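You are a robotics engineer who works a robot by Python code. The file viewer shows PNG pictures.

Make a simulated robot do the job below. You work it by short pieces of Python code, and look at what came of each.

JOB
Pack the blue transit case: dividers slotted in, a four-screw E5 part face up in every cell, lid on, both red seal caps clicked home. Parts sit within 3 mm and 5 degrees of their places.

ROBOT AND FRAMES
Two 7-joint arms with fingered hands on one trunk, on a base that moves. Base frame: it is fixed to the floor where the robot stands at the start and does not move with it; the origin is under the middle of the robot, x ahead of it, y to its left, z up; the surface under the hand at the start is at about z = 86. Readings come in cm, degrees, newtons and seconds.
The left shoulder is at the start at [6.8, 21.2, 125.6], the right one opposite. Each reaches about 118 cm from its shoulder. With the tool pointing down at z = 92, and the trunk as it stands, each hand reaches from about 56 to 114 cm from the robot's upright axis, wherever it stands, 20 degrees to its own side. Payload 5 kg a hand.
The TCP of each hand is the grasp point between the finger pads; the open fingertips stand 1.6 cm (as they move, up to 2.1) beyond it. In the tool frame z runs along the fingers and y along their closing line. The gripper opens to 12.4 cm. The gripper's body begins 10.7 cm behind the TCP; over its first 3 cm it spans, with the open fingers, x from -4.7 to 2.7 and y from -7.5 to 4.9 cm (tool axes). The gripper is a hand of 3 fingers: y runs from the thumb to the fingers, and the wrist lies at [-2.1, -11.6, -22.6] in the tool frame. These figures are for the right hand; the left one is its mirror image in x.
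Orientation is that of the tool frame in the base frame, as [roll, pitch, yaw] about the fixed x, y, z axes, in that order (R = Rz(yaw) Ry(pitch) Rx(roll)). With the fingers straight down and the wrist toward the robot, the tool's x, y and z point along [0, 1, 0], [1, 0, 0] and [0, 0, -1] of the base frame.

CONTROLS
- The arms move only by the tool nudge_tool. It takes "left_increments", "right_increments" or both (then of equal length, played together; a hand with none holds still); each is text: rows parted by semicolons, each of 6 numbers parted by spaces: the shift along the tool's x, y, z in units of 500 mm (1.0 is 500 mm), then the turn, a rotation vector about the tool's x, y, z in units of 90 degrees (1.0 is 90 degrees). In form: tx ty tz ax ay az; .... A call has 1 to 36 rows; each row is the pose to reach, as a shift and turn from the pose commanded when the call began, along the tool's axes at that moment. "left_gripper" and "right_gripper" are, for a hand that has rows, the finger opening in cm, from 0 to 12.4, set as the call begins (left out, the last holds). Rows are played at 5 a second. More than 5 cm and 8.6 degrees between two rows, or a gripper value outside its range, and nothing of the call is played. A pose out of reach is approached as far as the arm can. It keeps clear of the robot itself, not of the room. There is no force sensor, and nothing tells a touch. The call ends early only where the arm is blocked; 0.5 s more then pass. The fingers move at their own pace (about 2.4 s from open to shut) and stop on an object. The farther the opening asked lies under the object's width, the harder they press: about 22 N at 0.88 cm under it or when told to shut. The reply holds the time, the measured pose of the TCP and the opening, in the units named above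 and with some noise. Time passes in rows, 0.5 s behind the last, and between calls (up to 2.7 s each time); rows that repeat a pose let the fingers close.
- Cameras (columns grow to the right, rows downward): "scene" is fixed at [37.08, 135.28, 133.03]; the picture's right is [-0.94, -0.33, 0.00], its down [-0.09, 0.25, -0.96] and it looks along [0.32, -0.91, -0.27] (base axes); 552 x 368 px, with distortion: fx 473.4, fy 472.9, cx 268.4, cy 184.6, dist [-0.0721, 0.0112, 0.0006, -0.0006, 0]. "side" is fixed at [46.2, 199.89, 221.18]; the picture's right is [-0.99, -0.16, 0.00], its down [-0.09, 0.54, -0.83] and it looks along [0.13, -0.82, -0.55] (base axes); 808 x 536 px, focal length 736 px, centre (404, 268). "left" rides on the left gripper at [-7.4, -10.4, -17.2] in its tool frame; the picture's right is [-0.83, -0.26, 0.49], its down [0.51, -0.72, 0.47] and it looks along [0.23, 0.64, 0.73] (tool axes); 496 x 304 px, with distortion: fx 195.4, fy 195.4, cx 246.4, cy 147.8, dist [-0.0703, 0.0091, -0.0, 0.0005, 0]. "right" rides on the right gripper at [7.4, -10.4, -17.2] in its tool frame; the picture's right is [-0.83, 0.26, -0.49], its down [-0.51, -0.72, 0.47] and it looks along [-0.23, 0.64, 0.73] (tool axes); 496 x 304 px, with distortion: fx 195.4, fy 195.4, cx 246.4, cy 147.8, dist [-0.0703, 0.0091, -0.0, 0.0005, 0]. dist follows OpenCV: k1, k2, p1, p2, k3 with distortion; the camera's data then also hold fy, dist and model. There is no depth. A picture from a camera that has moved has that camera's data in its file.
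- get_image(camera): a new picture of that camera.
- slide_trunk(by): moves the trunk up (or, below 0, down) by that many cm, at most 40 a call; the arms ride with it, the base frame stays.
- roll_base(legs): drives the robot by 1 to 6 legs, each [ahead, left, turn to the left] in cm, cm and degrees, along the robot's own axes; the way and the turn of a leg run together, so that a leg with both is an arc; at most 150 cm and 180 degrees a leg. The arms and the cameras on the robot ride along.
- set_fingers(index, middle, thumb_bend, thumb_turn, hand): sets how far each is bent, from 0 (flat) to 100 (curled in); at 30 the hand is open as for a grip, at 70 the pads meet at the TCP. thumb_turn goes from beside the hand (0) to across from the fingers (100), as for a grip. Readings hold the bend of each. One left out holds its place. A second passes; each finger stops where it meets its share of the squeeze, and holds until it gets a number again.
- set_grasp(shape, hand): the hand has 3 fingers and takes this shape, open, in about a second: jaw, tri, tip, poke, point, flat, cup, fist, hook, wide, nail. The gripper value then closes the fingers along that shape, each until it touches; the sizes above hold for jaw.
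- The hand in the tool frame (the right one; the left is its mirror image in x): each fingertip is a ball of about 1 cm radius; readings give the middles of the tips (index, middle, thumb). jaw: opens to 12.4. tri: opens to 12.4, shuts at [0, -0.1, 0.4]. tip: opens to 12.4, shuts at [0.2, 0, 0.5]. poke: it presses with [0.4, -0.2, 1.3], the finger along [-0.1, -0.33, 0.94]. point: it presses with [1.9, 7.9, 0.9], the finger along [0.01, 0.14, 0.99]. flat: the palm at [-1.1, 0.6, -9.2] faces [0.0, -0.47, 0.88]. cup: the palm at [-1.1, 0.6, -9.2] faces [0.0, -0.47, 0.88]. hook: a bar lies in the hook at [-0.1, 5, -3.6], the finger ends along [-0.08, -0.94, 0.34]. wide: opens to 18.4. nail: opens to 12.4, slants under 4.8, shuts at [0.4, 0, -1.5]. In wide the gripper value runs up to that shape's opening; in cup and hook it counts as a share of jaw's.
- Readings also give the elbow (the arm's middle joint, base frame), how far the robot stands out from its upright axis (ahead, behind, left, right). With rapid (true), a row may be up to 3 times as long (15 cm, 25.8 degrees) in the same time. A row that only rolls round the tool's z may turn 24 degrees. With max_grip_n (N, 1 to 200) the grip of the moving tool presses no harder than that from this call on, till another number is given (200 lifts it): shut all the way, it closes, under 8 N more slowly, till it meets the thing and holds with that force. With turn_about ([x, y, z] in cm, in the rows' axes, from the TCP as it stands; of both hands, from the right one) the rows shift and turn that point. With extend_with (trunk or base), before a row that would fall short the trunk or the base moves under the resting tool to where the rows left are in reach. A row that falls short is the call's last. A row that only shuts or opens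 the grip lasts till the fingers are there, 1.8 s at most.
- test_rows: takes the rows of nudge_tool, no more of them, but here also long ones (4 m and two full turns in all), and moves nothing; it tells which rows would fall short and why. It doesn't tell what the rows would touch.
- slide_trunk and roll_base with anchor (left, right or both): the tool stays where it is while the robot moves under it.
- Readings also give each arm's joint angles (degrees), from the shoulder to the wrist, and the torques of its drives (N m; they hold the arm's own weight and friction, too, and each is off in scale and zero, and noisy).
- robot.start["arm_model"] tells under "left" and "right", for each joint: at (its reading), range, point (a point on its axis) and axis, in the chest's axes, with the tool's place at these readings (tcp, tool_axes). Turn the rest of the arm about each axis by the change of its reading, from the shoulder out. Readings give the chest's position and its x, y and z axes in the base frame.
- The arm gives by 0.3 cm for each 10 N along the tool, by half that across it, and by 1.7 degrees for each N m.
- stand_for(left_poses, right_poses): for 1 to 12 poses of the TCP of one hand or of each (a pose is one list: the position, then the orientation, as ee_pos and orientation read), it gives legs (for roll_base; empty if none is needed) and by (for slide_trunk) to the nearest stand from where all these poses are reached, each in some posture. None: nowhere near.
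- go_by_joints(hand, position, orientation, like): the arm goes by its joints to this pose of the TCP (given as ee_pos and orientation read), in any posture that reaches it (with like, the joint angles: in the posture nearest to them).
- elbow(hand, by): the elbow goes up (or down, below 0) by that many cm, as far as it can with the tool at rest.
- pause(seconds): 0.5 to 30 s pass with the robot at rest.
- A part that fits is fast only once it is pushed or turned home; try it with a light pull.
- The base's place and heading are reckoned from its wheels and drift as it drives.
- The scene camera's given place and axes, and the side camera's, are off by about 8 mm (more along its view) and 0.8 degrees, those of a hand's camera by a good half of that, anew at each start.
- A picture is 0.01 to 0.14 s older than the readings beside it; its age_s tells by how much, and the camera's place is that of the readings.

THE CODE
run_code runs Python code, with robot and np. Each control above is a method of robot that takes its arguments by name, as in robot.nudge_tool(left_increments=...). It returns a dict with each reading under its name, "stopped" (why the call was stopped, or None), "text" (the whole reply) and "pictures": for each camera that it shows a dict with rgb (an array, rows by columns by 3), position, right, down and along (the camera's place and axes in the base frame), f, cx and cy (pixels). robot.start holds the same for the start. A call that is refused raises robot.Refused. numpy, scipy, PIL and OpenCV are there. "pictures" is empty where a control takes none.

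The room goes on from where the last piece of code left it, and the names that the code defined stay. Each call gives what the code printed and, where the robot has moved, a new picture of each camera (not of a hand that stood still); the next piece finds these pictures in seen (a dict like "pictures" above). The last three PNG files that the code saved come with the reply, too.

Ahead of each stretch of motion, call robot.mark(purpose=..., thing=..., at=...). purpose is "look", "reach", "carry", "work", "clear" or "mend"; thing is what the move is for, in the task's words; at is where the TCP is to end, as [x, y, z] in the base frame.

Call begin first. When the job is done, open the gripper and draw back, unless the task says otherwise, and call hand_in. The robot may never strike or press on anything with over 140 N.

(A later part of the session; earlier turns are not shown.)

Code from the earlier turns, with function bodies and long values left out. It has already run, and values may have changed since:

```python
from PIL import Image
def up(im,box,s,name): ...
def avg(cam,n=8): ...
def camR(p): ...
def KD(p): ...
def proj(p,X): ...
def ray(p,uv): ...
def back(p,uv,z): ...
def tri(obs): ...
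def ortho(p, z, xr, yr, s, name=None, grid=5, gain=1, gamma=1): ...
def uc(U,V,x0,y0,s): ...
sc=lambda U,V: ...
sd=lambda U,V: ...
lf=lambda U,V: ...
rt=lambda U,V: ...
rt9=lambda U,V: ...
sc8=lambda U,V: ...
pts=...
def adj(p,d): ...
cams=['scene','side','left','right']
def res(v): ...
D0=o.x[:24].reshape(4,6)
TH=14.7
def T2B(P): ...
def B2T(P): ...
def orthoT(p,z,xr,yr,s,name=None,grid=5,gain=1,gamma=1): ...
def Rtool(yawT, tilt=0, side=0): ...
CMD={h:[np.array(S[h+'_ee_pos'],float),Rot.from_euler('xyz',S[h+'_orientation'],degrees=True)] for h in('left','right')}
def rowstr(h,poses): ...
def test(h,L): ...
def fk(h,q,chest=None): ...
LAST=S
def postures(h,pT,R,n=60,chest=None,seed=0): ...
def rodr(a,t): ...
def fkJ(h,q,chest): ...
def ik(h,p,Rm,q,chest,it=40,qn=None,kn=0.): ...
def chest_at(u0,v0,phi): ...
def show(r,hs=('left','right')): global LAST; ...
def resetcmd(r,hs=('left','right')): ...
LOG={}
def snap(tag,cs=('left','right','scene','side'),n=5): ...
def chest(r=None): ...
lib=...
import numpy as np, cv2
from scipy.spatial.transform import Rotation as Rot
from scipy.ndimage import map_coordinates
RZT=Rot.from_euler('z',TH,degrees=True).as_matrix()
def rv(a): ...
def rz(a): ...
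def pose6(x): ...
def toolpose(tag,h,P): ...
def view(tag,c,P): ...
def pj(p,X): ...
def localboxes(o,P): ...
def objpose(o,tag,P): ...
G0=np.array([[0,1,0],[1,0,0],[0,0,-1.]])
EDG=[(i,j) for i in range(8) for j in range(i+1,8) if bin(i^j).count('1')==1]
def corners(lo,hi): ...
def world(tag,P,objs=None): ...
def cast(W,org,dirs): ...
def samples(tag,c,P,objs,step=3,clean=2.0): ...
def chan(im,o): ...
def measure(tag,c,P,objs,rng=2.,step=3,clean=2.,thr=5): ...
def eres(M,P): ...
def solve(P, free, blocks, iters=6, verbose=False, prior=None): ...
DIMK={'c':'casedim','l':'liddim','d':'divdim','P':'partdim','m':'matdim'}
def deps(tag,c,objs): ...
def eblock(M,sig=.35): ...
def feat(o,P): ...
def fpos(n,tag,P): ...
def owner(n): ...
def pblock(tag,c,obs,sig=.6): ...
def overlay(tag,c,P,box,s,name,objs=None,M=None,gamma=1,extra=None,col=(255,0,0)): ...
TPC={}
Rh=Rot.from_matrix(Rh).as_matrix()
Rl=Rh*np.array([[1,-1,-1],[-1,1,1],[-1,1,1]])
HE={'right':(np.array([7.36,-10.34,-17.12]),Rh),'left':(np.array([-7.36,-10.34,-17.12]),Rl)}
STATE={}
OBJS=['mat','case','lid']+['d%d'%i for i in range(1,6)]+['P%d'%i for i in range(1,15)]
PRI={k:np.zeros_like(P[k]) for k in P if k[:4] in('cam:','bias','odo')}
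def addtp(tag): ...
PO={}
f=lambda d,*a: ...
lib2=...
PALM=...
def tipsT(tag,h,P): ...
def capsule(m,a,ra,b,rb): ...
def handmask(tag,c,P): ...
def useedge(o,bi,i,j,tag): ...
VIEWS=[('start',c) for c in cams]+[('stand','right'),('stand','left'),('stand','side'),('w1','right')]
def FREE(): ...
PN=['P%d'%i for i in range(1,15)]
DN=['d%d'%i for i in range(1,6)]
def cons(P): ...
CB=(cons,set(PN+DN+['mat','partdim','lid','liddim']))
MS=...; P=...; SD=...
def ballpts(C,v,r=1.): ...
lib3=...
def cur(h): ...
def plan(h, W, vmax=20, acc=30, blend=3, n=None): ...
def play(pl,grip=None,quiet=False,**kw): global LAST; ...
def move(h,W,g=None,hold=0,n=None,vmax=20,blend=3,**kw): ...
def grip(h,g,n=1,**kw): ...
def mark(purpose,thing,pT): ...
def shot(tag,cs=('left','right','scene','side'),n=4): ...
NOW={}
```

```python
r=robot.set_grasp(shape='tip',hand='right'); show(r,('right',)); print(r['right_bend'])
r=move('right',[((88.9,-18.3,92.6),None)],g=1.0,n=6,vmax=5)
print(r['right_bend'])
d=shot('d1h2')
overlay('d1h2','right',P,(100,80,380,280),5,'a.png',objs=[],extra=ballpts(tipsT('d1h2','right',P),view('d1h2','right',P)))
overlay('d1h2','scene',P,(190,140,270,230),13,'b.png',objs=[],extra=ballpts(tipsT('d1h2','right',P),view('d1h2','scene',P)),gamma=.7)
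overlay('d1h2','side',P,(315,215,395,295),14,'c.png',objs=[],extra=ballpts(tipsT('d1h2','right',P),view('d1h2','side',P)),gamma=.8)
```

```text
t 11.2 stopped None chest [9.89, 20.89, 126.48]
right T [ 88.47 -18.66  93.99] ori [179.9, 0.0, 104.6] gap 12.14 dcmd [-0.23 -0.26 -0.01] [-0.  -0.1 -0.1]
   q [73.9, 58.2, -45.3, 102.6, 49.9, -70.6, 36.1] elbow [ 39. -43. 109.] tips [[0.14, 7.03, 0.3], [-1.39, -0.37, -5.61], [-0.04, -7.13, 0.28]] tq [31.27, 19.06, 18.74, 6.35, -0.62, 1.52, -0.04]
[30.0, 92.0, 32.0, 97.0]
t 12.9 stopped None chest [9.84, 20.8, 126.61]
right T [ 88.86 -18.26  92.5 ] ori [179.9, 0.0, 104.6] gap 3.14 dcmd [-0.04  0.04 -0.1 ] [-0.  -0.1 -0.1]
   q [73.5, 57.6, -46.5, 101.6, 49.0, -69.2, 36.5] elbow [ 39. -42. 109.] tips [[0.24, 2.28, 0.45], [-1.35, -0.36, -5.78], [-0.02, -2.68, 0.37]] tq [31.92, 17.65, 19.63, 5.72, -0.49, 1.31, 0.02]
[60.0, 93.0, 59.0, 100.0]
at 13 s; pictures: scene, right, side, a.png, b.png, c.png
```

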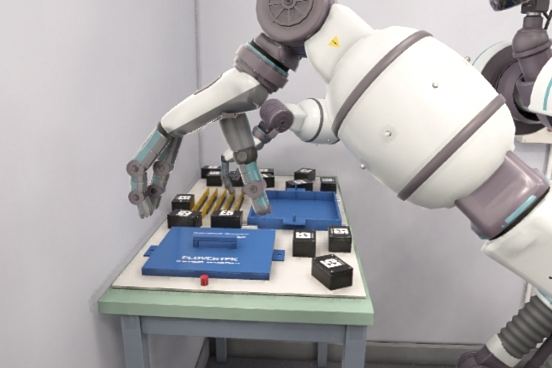

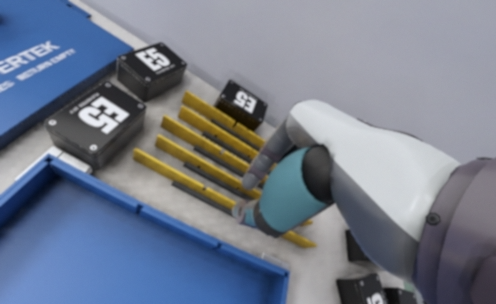

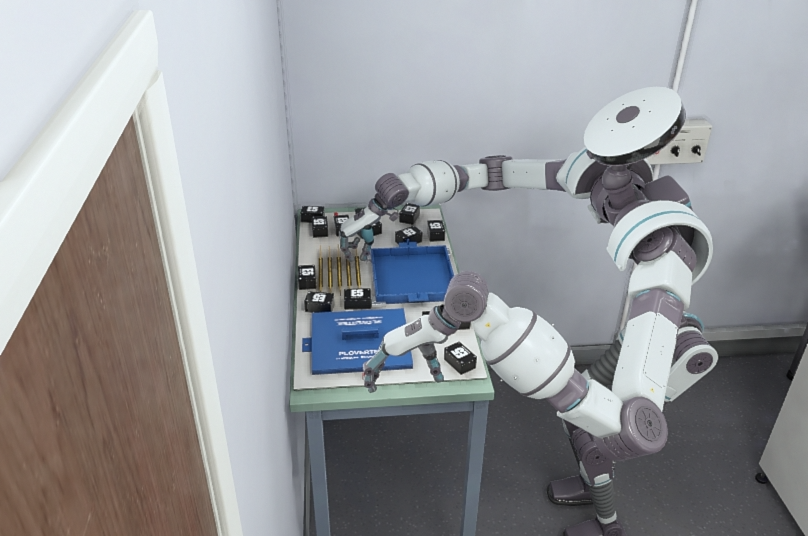

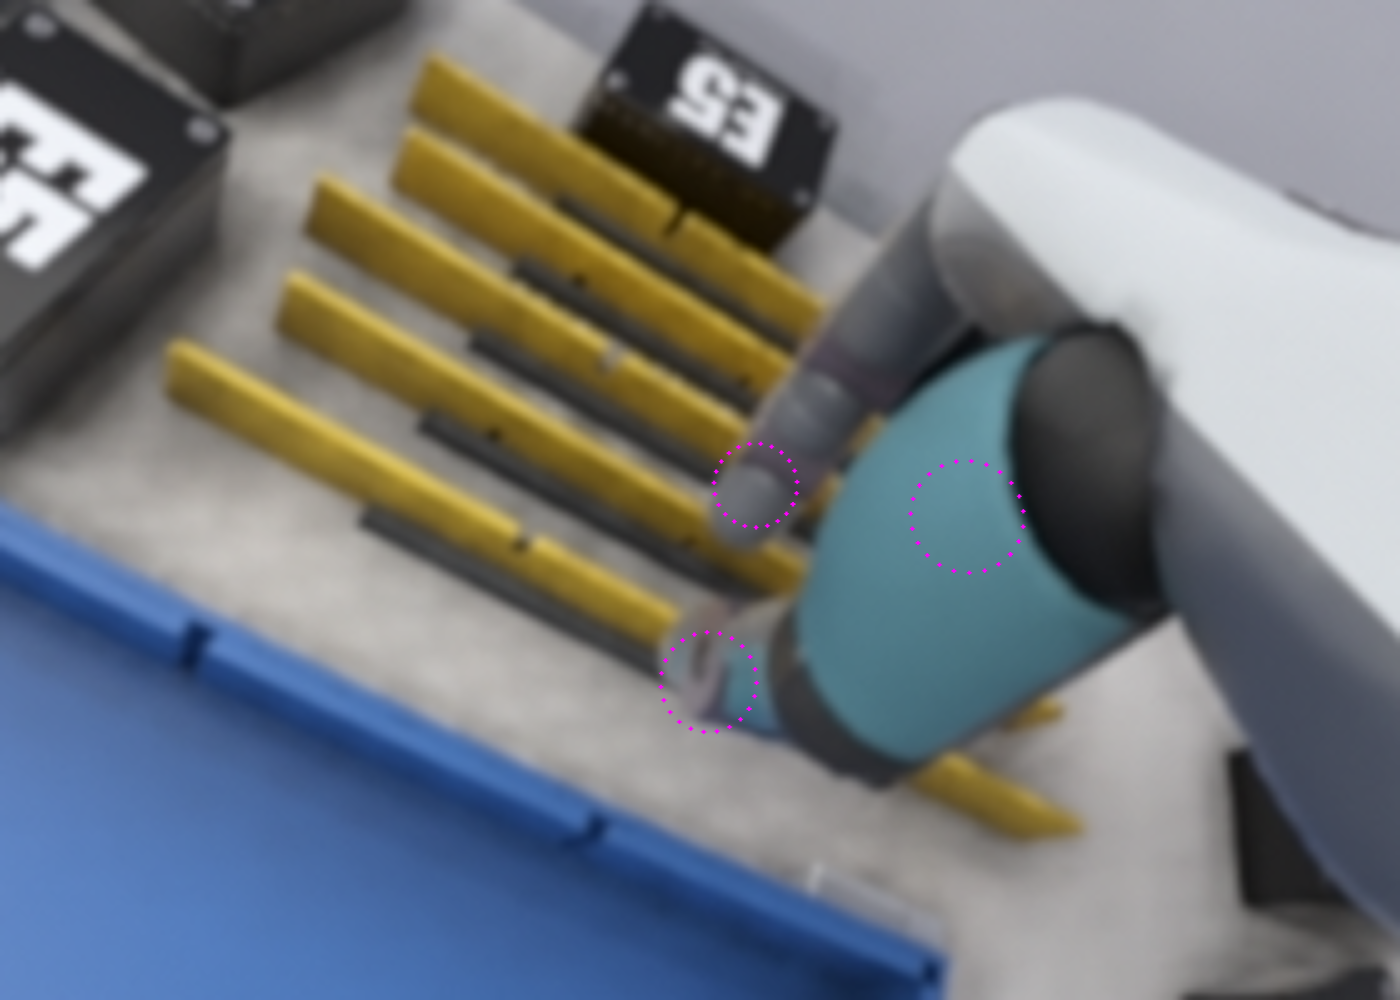

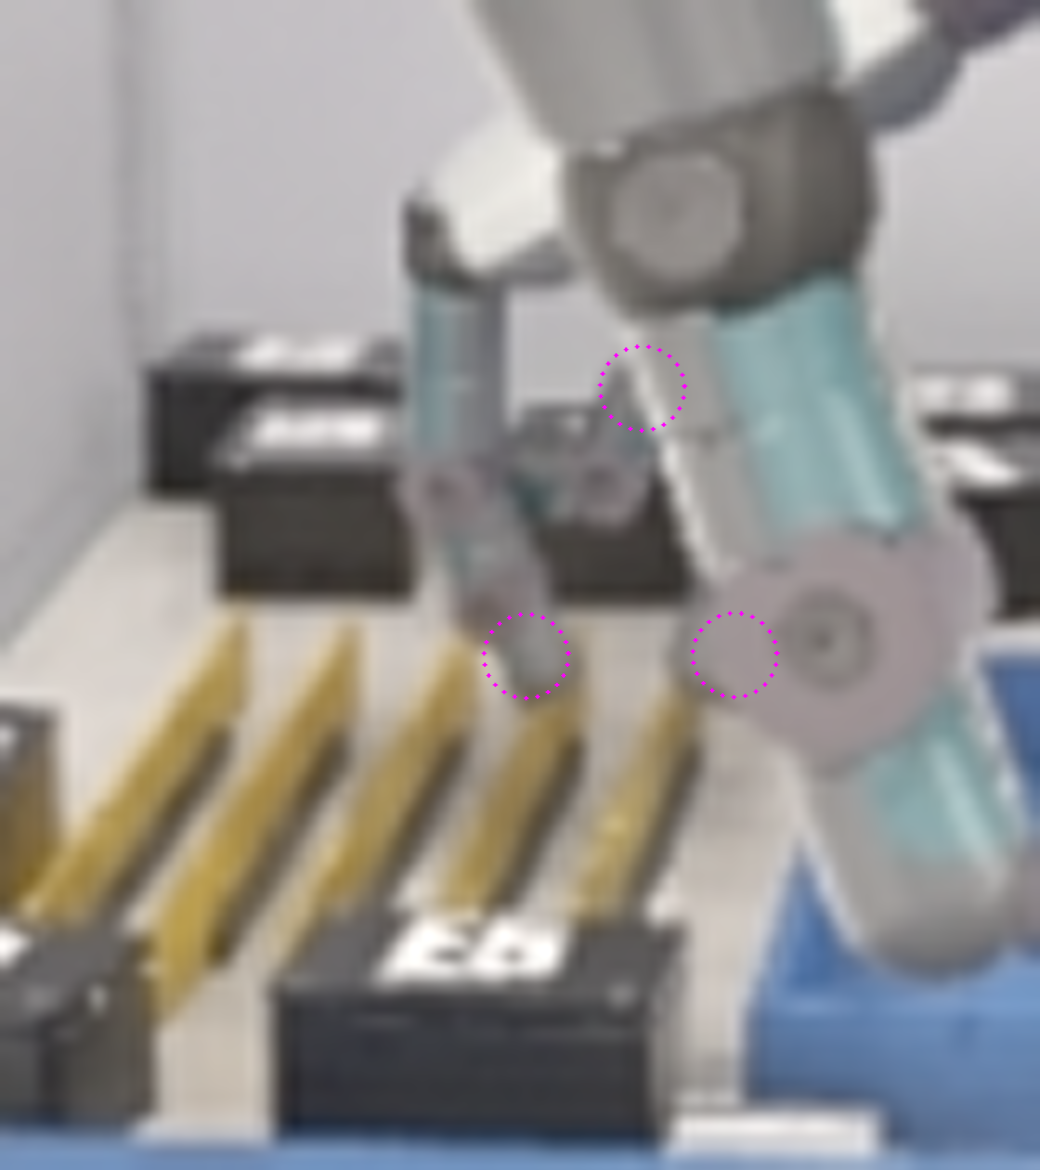

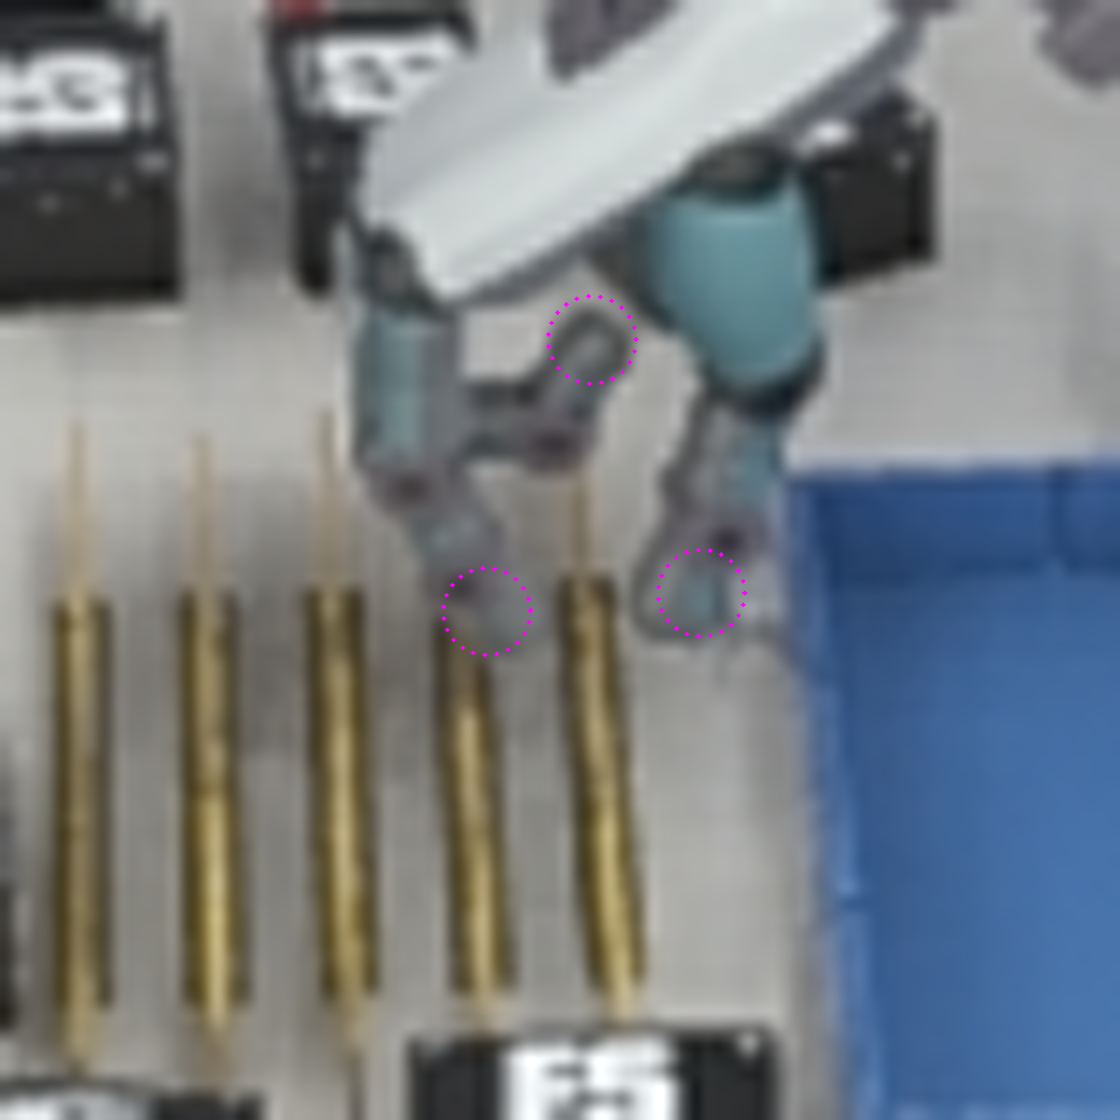

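```python
for i in range(3):
    r=robot.test_rows(right_increments='0 0 0 0 0 0'); print({k:v for k,v in r.items() if k!='pictures'})
    p=robot.get_image(camera='right'); print(p['text'],p['pictures']['right']['position'],p['pictures']['right']['along'])
print(open('now.json').read()[:1500])
d=shot('d1h2')
overlay('d1h2','right',P,(100,80,380,280),5,'a.png',objs=[])
overlay('d1h2','scene',P,(190,140,270,230),13,'b.png',objs=[],gamma=.7)
overlay('d1h2','side',P,(315,215,395,295),14,'c.png',objs=[],gamma=.8)
```

```text
{'stopped': None, 'text': 'every row is in reach\nright fingertips at the last pose, as now bent (base frame): [[92.2, 5.5, 92.1], [90.6, 3.5, 98.3], [88.8, 4.4, 92.2]]', 'every row is in reach': '', 'right fingertips at the last pose, as now bent (base frame)': [[92.2, 5.5, 92.1], [90.6, 3.5, 98.3], [88.8, 4.4, 92.2]]}
taken [ 78.78   9.3  109.7 ] [ 0.68 -0.06 -0.73]
{'stopped': None, 'text': 'every row is in reach\nright fingertips at the last pose, as now bent (base frame): [[92.2, 5.5, 92.1], [90.6, 3.5, 98.3], [88.8, 4.4, 92.2]]', 'every row is in reach': '', 'right fingertips at the last pose, as now bent (base frame)': [[92.2, 5.5, 92.1], [90.6, 3.5, 98.3], [88.8, 4.4, 92.2]]}
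taken [ 78.78   9.3  109.7 ] [ 0.68 -0.06 -0.73]
{'stopped': None, 'text': 'every row is in reach\nright fingertips at the last pose, as now bent (base frame): [[92.2, 5.5, 92.1], [90.6, 3.5, 98.3], [88.8, 4.4, 92.2]]', 'every row is in reach': '', 'right fingertips at the last pose, as now bent (base frame)': [[92.2, 5.5, 92.1], [90.6, 3.5, 98.3], [88.8, 4.4, 92.2]]}
taken [ 78.78   9.3  109.7 ] [ 0.68 -0.06 -0.73]
{"scene": "pics/123_scene", "right": "pics/123_right", "left": "pics/123_left", "side": "pics/123_side"}
at 13 s; pictures: scene, side, a.png, b.png, c.png
```

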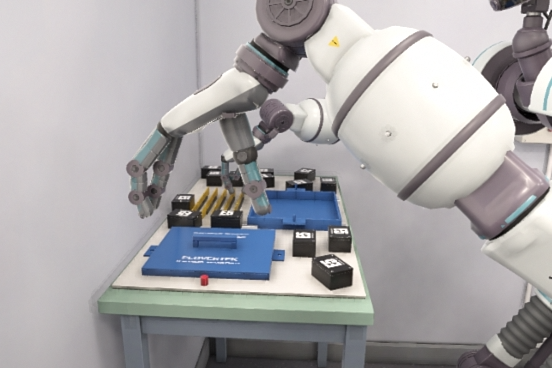

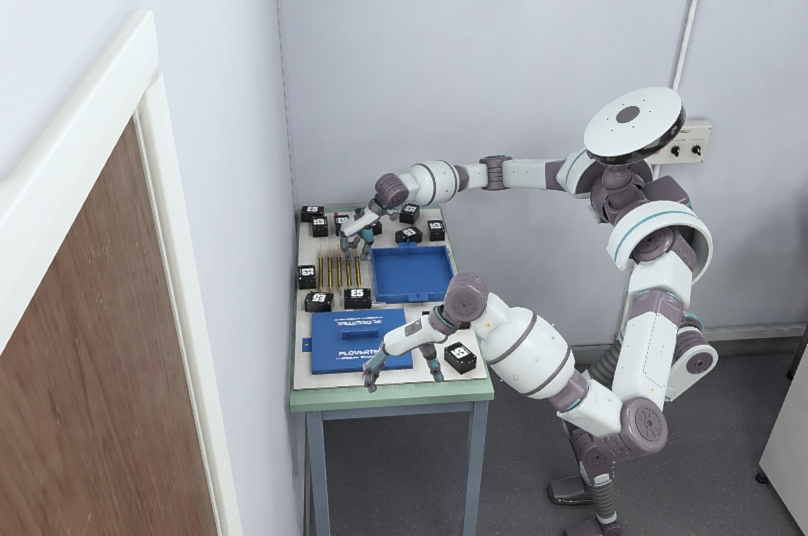

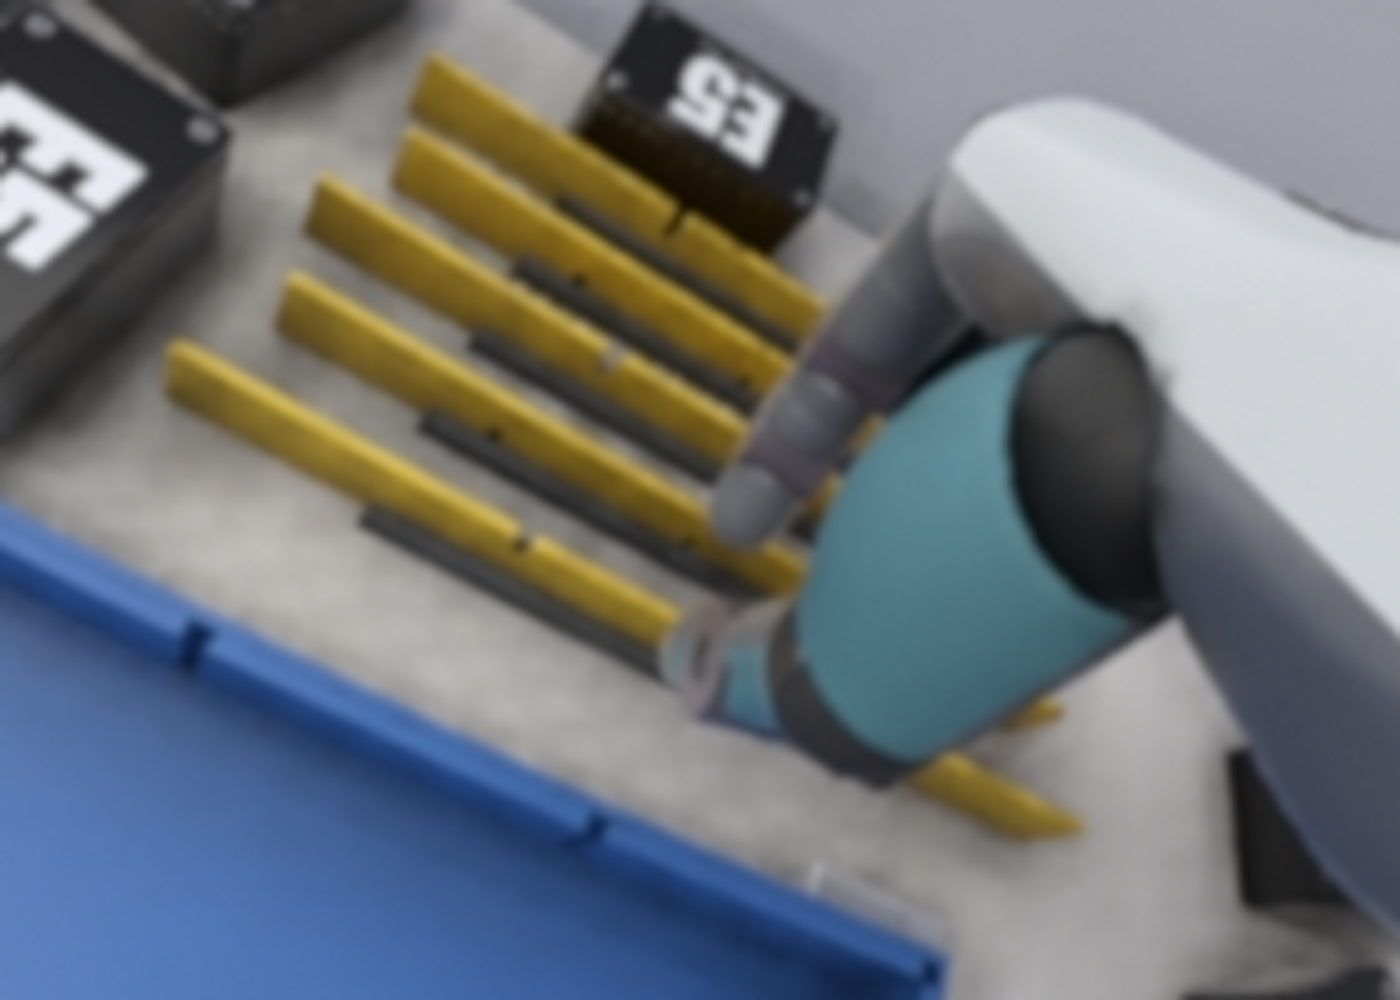

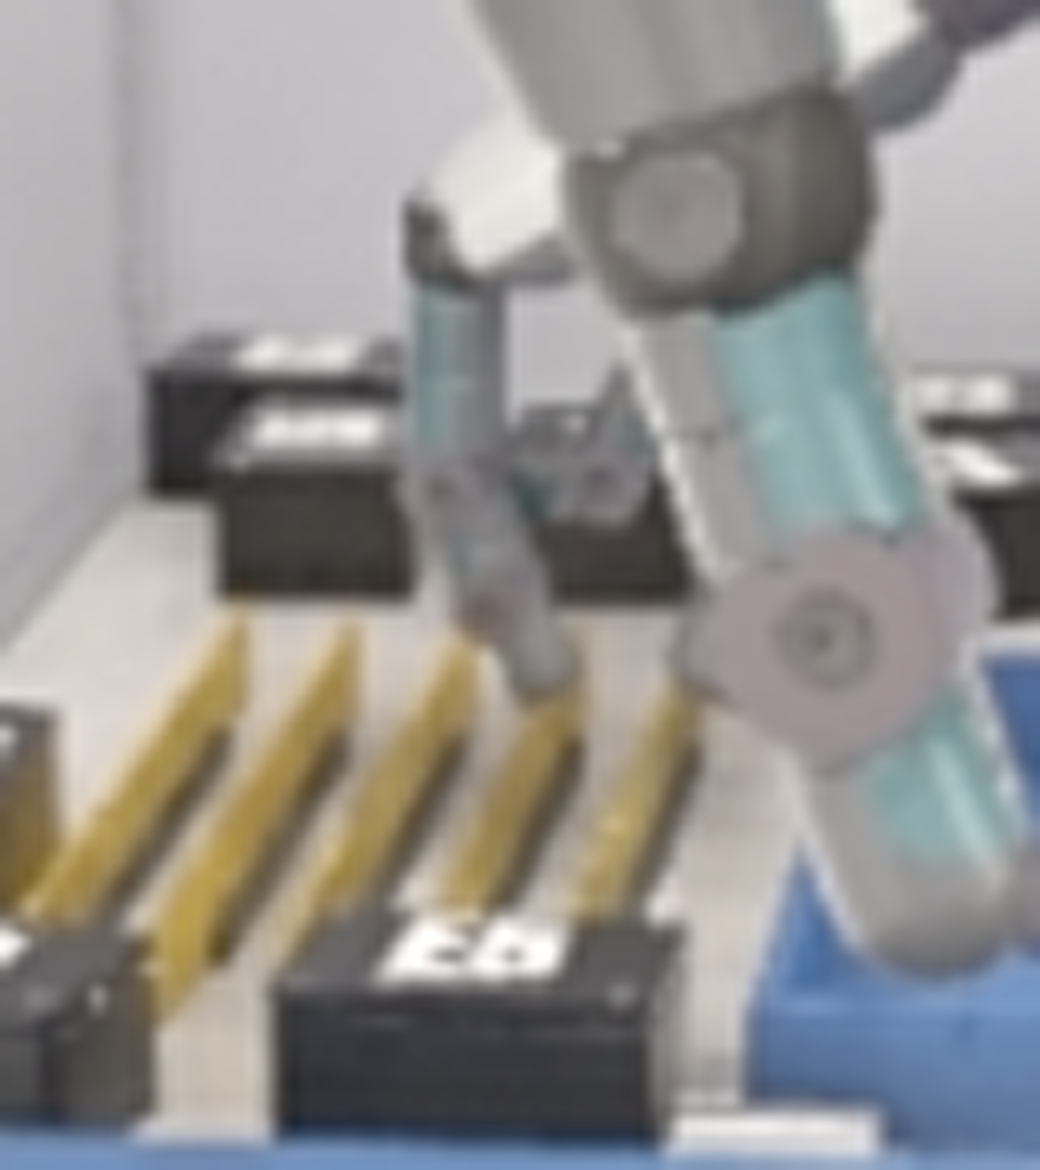

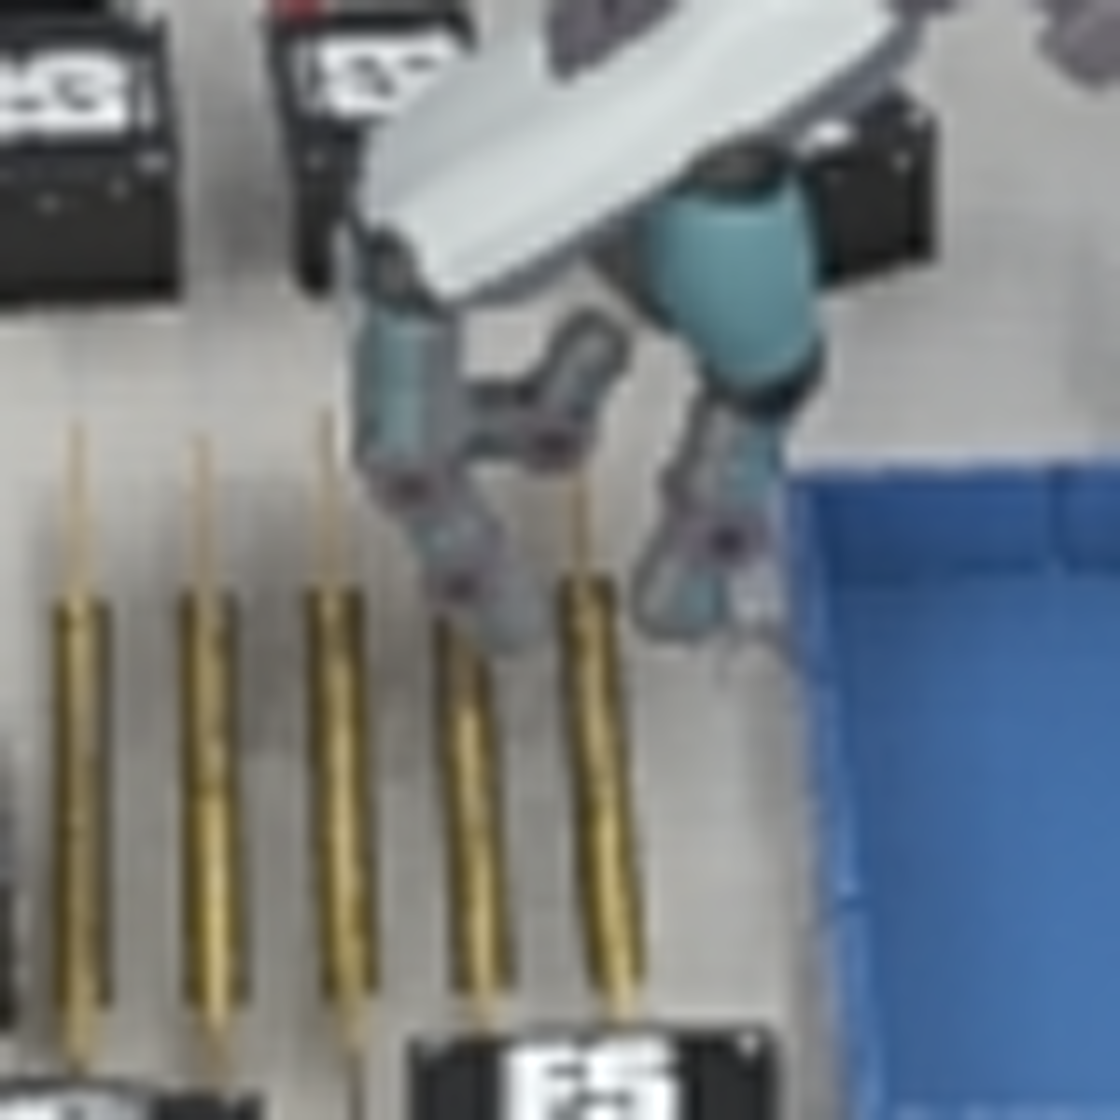

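```python
def refit(views,free=None,rngs=(2,1.5),objs=None,extra=()):
    global P,SD,MS
    for rg in rngs:
        MS=[m for m in(measure(t,c,P,objs or OBJS,rng=rg) for t,c in views) if m]
        P,SD=solve(P,free or FREE(),[pblock(t,c,o,1.) for (t,c),o in PO.items()]+[eblock(m) for m in MS]+[CB]+list(extra),5)
    print([(m['tag'],m['c'],len(m['uv']),float(eres(m,P).std().round(2))) for m in MS])
def pr(*ks):
    for k in ks: print(k,P[k],SD.get(k))
VIEWS+=[('d1h','right'),('d1h2','right')]
refit(VIEWS)
pr('case','casedim','divdim','mat',*DN,'cam:right','cam:scene','cam:side','bias:right','tp:d1h:right','tp:d1h2:right','tp:w1:right')
overlay('d1h2','right',P,(0,60,340,304),4.2,'a.png',M=MS[-1])
```

```text
[('start', 'scene', 476, 0.23), ('start', 'side', 360, 0.37), ('start', 'left', 462, 0.26), ('start', 'right', 392, 0.38), ('stand', 'right', 355, 0.36), ('stand', 'left', 25, 0.18), ('stand', 'side', 350, 0.36), ('w1', 'right', 431, 0.35), ('d1h', 'right', 495, 0.31), ('d1h2', 'right', 479, 0.28)]
case [ 71.1  -13.35  89.87  -0.22   0.     0.  ] [0.16 0.16 0.16 0.07 0.   0.  ]
casedim [12.77 13.74  0.7   3.1   2.8   2.99  2.81  6.05  8.55 15.43  1.48] [0.02 0.02 0.01 0.   0.   0.01 0.01 0.   0.   0.08 0.11]
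divdim [13.24 12.24  2.7   0.2 ] [0.03 0.03 0.   0.  ]
mat [ 81.94 -11.42  86.7   -0.42   0.     0.  ] [0.3  0.22 0.16 0.33 0.   0.  ]
d1 [ 88.62 -18.3   89.44  -0.32   0.     0.  ] [0.16 0.16 0.16 0.08 0.   0.  ]
d2 [ 91.64 -18.36  89.44  -0.22   0.     0.  ] [0.17 0.16 0.16 0.11 0.   0.  ]
d3 [ 94.64 -18.39  89.44  -0.17   0.     0.  ] [0.17 0.16 0.16 0.11 0.   0.  ]
d4 [ 97.61 -18.4   89.44   0.     0.     0.  ] [0.17 0.17 0.16 0.13 0.   0.  ]
d5 [100.63 -18.36  89.44  -0.59   0.     0.  ] [0.17 0.17 0.16 0.12 0.   0.  ]
cam:right [ 0.12 -0.49 -0.77 -0.54  0.27 -0.09] [0.16 0.16 0.17 0.06 0.06 0.07]
cam:scene [-0.09 -0.02  0.46 -0.1  -0.99  0.07] [0.21 0.17 0.23 0.03 0.07 0.05]
cam:side [ 0.06 -0.19  0.25  0.33 -0.47  0.5 ] [0.27 0.21 0.32 0.04 0.07 0.06]
bias:right [ 0.13 -0.07  0.01  0.  ] [0.07 0.05 0.05 0.2 ]
tp:d1h:right [ 0.02  0.01 -0.05  0.03  0.1   0.11] [0.02 0.02 0.02 0.04 0.05 0.04]
tp:d1h2:right [ 0.01 -0.01  0.03  0.05  0.03  0.06] [0.02 0.02 0.02 0.05 0.05 0.04]
tp:w1:right [-0.02  0.01  0.01  0.04  0.01 -0.03] [0.03 0.03 0.02 0.04 0.04 0.04]
at 13 s; pictures: a.png
```

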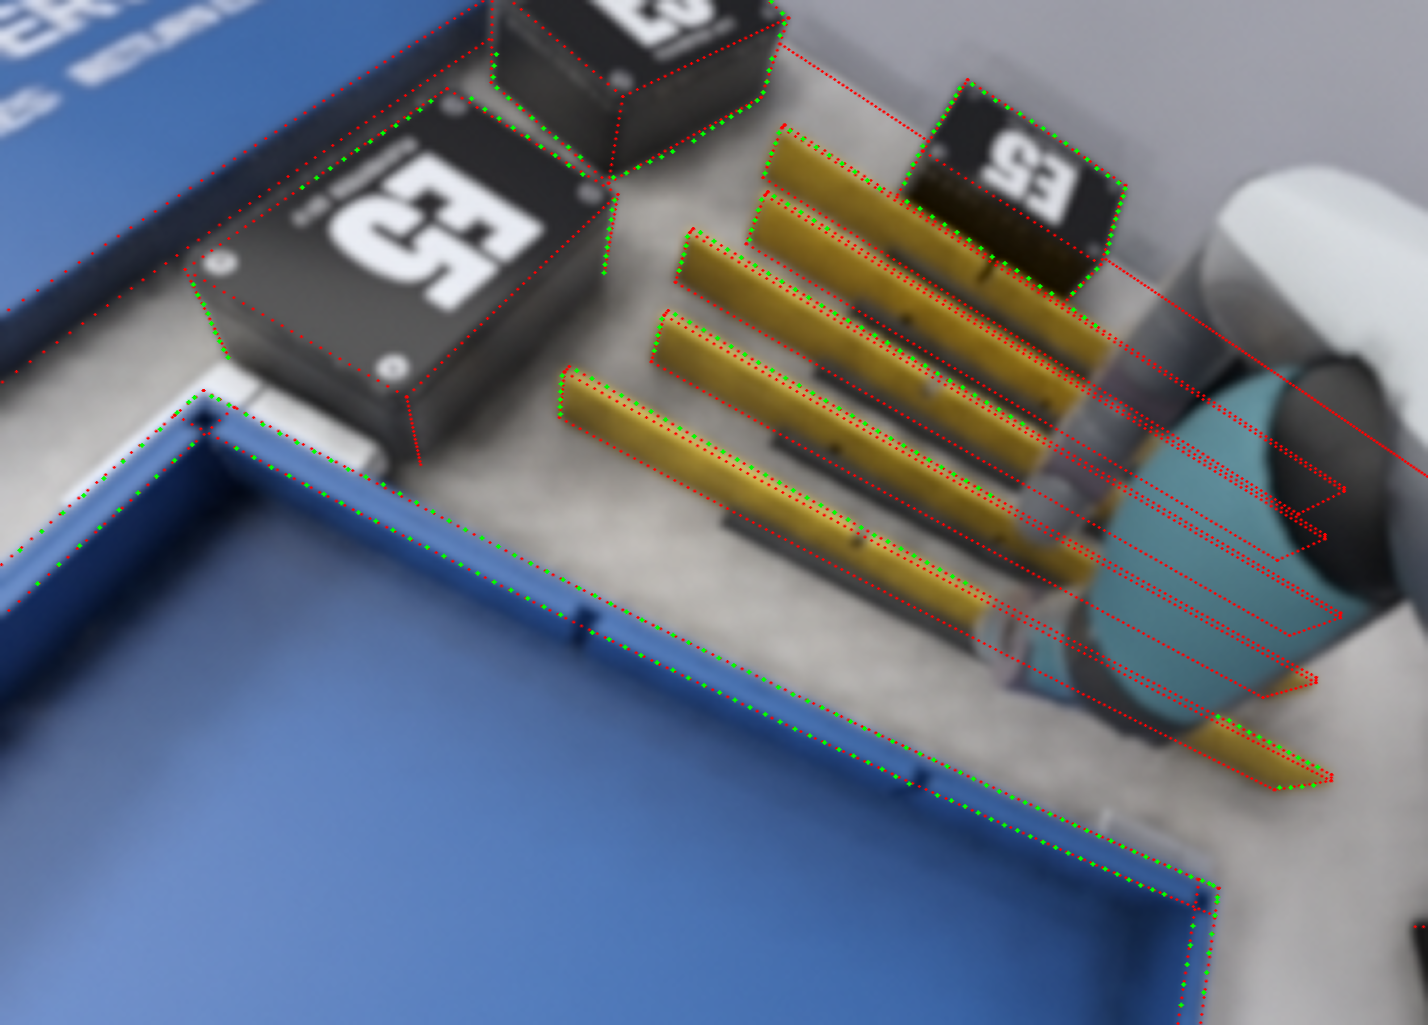

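```python
r=move('right',[((88.7,-18.45,90.4),Rtool(-.3,-4))],g=0.8,n=6,vmax=3)
print(r['right_bend'])
d=shot('d1h3')
def tri3(tag,objs=(),boxR=(100,100,380,290),boxS=(190,150,270,235),boxD=(315,220,395,300),h='right'):
    T=tipsT(tag,h,P)
    overlay(tag,h,P,boxR,int(1400/(boxR[2]-boxR[0])*2)/2,'a.png',objs=objs,extra=ballpts(T,view(tag,h,P),.9))
    a=overlay(tag,'scene',P,boxS,min(800/(boxS[3]-boxS[1]),900/(boxS[2]-boxS[0])),None,objs=objs,extra=ballpts(T,view(tag,'scene',P),.9),gamma=.75)
    b=overlay(tag,'side',P,boxD,min(800/(boxD[3]-boxD[1]),900/(boxD[2]-boxD[0])),None,objs=objs,extra=ballpts(T,view(tag,'side',P),.9),gamma=.8)
    H=max(a.shape[0],b.shape[0]); pad=lambda x:np.pad(x,((0,H-x.shape[0]),(0,0),(0,0)))
    Image.fromarray(np.hstack([pad(a),pad(b)])).save('b.png')
tri3('d1h3'); print(tipsT('d1h3','right',P))
```

```text
t 14.8 stopped None chest [9.84, 20.79, 126.61]
right T [ 88.66 -18.61  90.44] ori [176.0, 0.0, 104.5] gap 0.64 dcmd [-0.04 -0.16  0.04] [-0.  -0.   0.1]
   q [69.7, 58.7, -46.1, 103.3, 44.2, -63.9, 39.4] elbow [ 38. -43. 108.] tips [[0.3, 1.36, 0.56], [-1.35, -0.36, -5.78], [0.05, -1.47, 0.42]] tq [29.91, 20.36, 19.37, 6.55, -0.54, 1.55, 0.07]
[66.0, 93.0, 68.0, 100.0]
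[[ 90.11 -18.33  90.  ]
 [ 87.95 -19.97  96.2 ]
 [ 87.28 -18.57  89.94]]
at 15 s; pictures: scene, right, side, a.png, b.png
```

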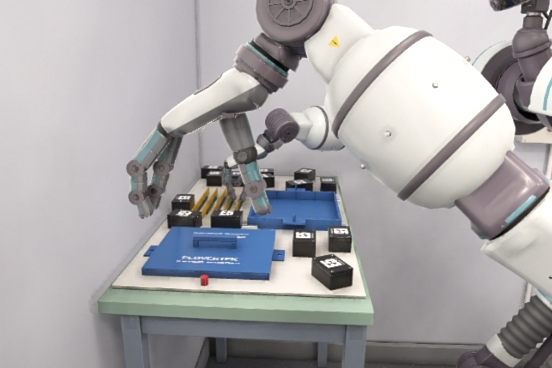

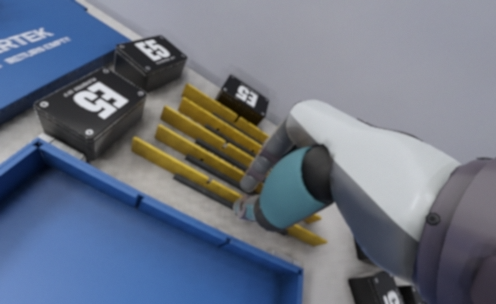

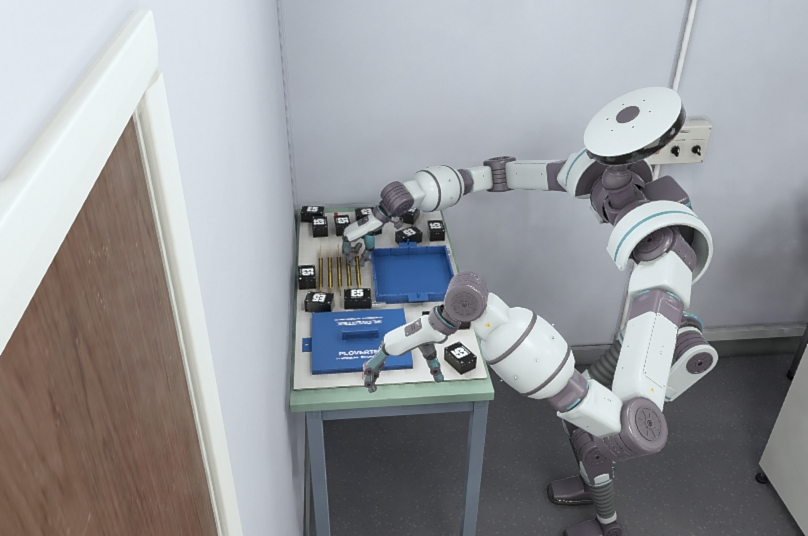

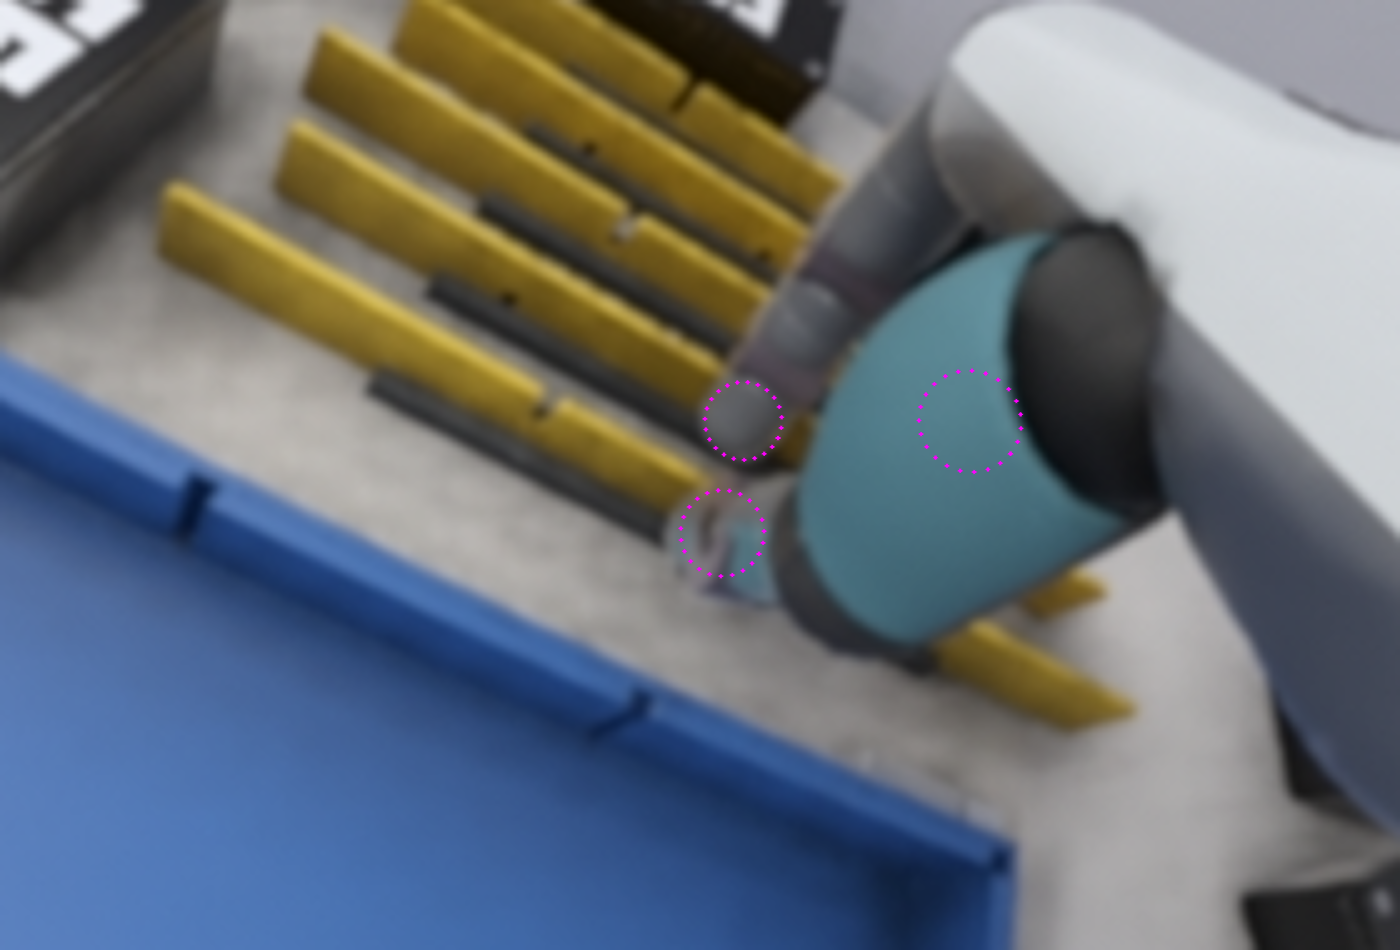

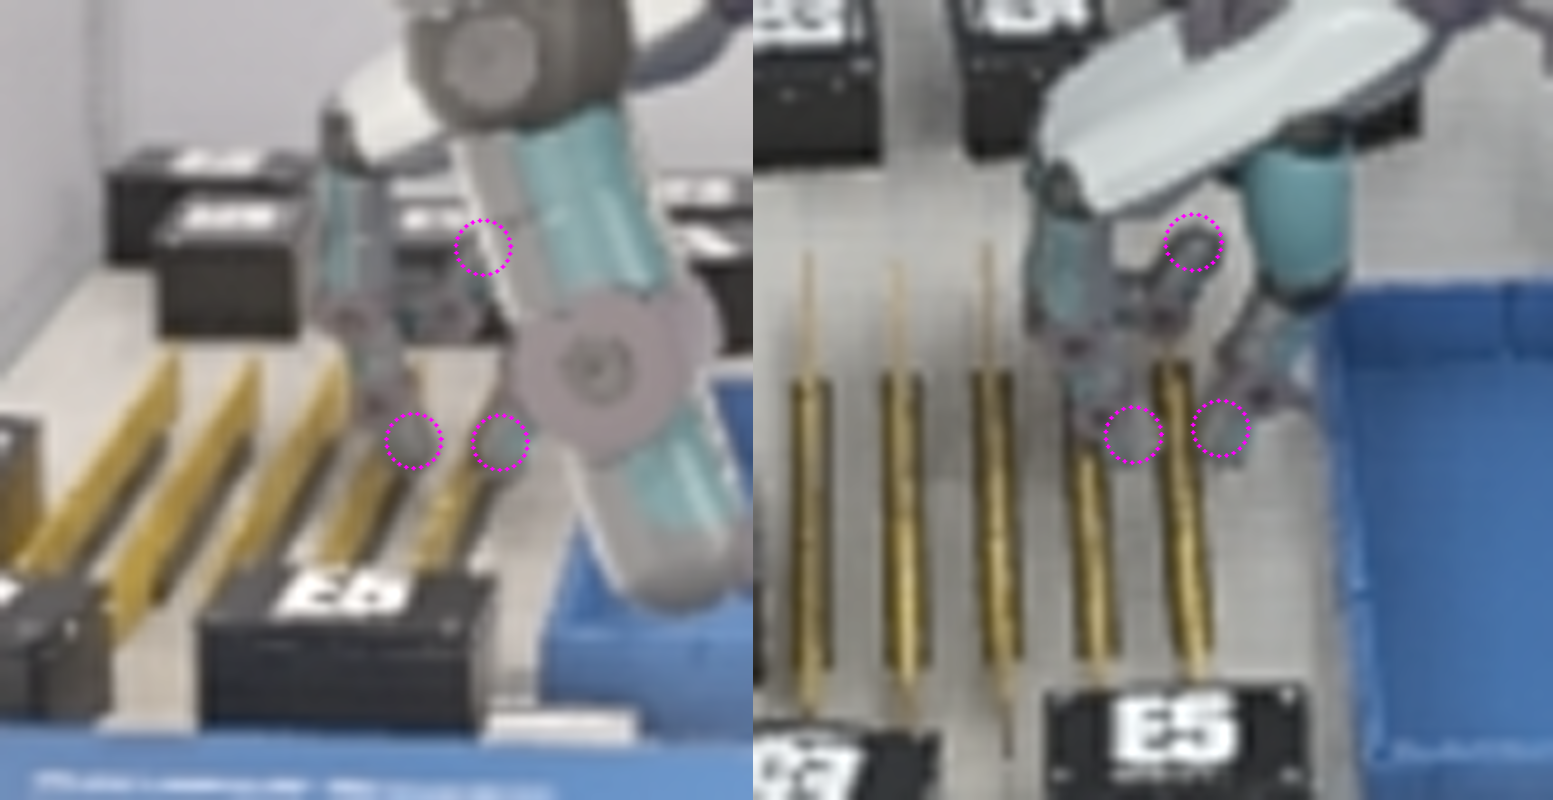

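```python
r=move('right',[((88.66,-18.35,89.4),Rtool(-6.8,-4))],n=4,vmax=4)
r=grip('right',0,n=1); print(r['right_bend'])
d=shot('d1g'); tri3('d1g'); print(tipsT('d1g','right',P))
```

```text
t 16.1 stopped None chest [9.84, 20.79, 126.61]
right T [ 88.7  -18.45  89.39] ori [176.0, -0.3, 98.0] gap 0.64 dcmd [ 0.04 -0.1  -0.01] [ 0.3  -0.04  0.1 ]
   q [68.7, 57.4, -45.8, 103.8, 39.2, -67.3, 46.8] elbow [ 38. -42. 107.] tips [[0.3, 1.36, 0.56], [-1.35, -0.36, -5.78], [0.05, -1.47, 0.42]] tq [30.82, 19.95, 18.95, 6.81, -1.02, 1.36, 0.04]
t 17.0 stopped None chest [9.83, 20.79, 126.61]
right T [ 88.8  -18.44  89.31] ori [176.0, -0.3, 98.0] gap 0.06 dcmd [ 0.14 -0.09 -0.09] [ 0.3  -0.04  0.1 ]
   q [68.6, 57.4, -45.9, 103.9, 39.1, -67.3, 46.8] elbow [ 38. -42. 107.] tips [[0.41, 0.7, 0.52], [-1.25, -0.47, -6.09], [-0.01, -0.97, 0.28]] tq [31.0, 19.86, 20.21, 7.17, -1.19, 1.73, 0.04]
[70.0, 95.0, 70.0, 100.0]
[[ 89.48 -18.12  88.86]
 [ 87.67 -19.6   95.37]
 [ 87.76 -18.34  88.98]]
at 17 s; pictures: scene, right, side, a.png, b.png
```

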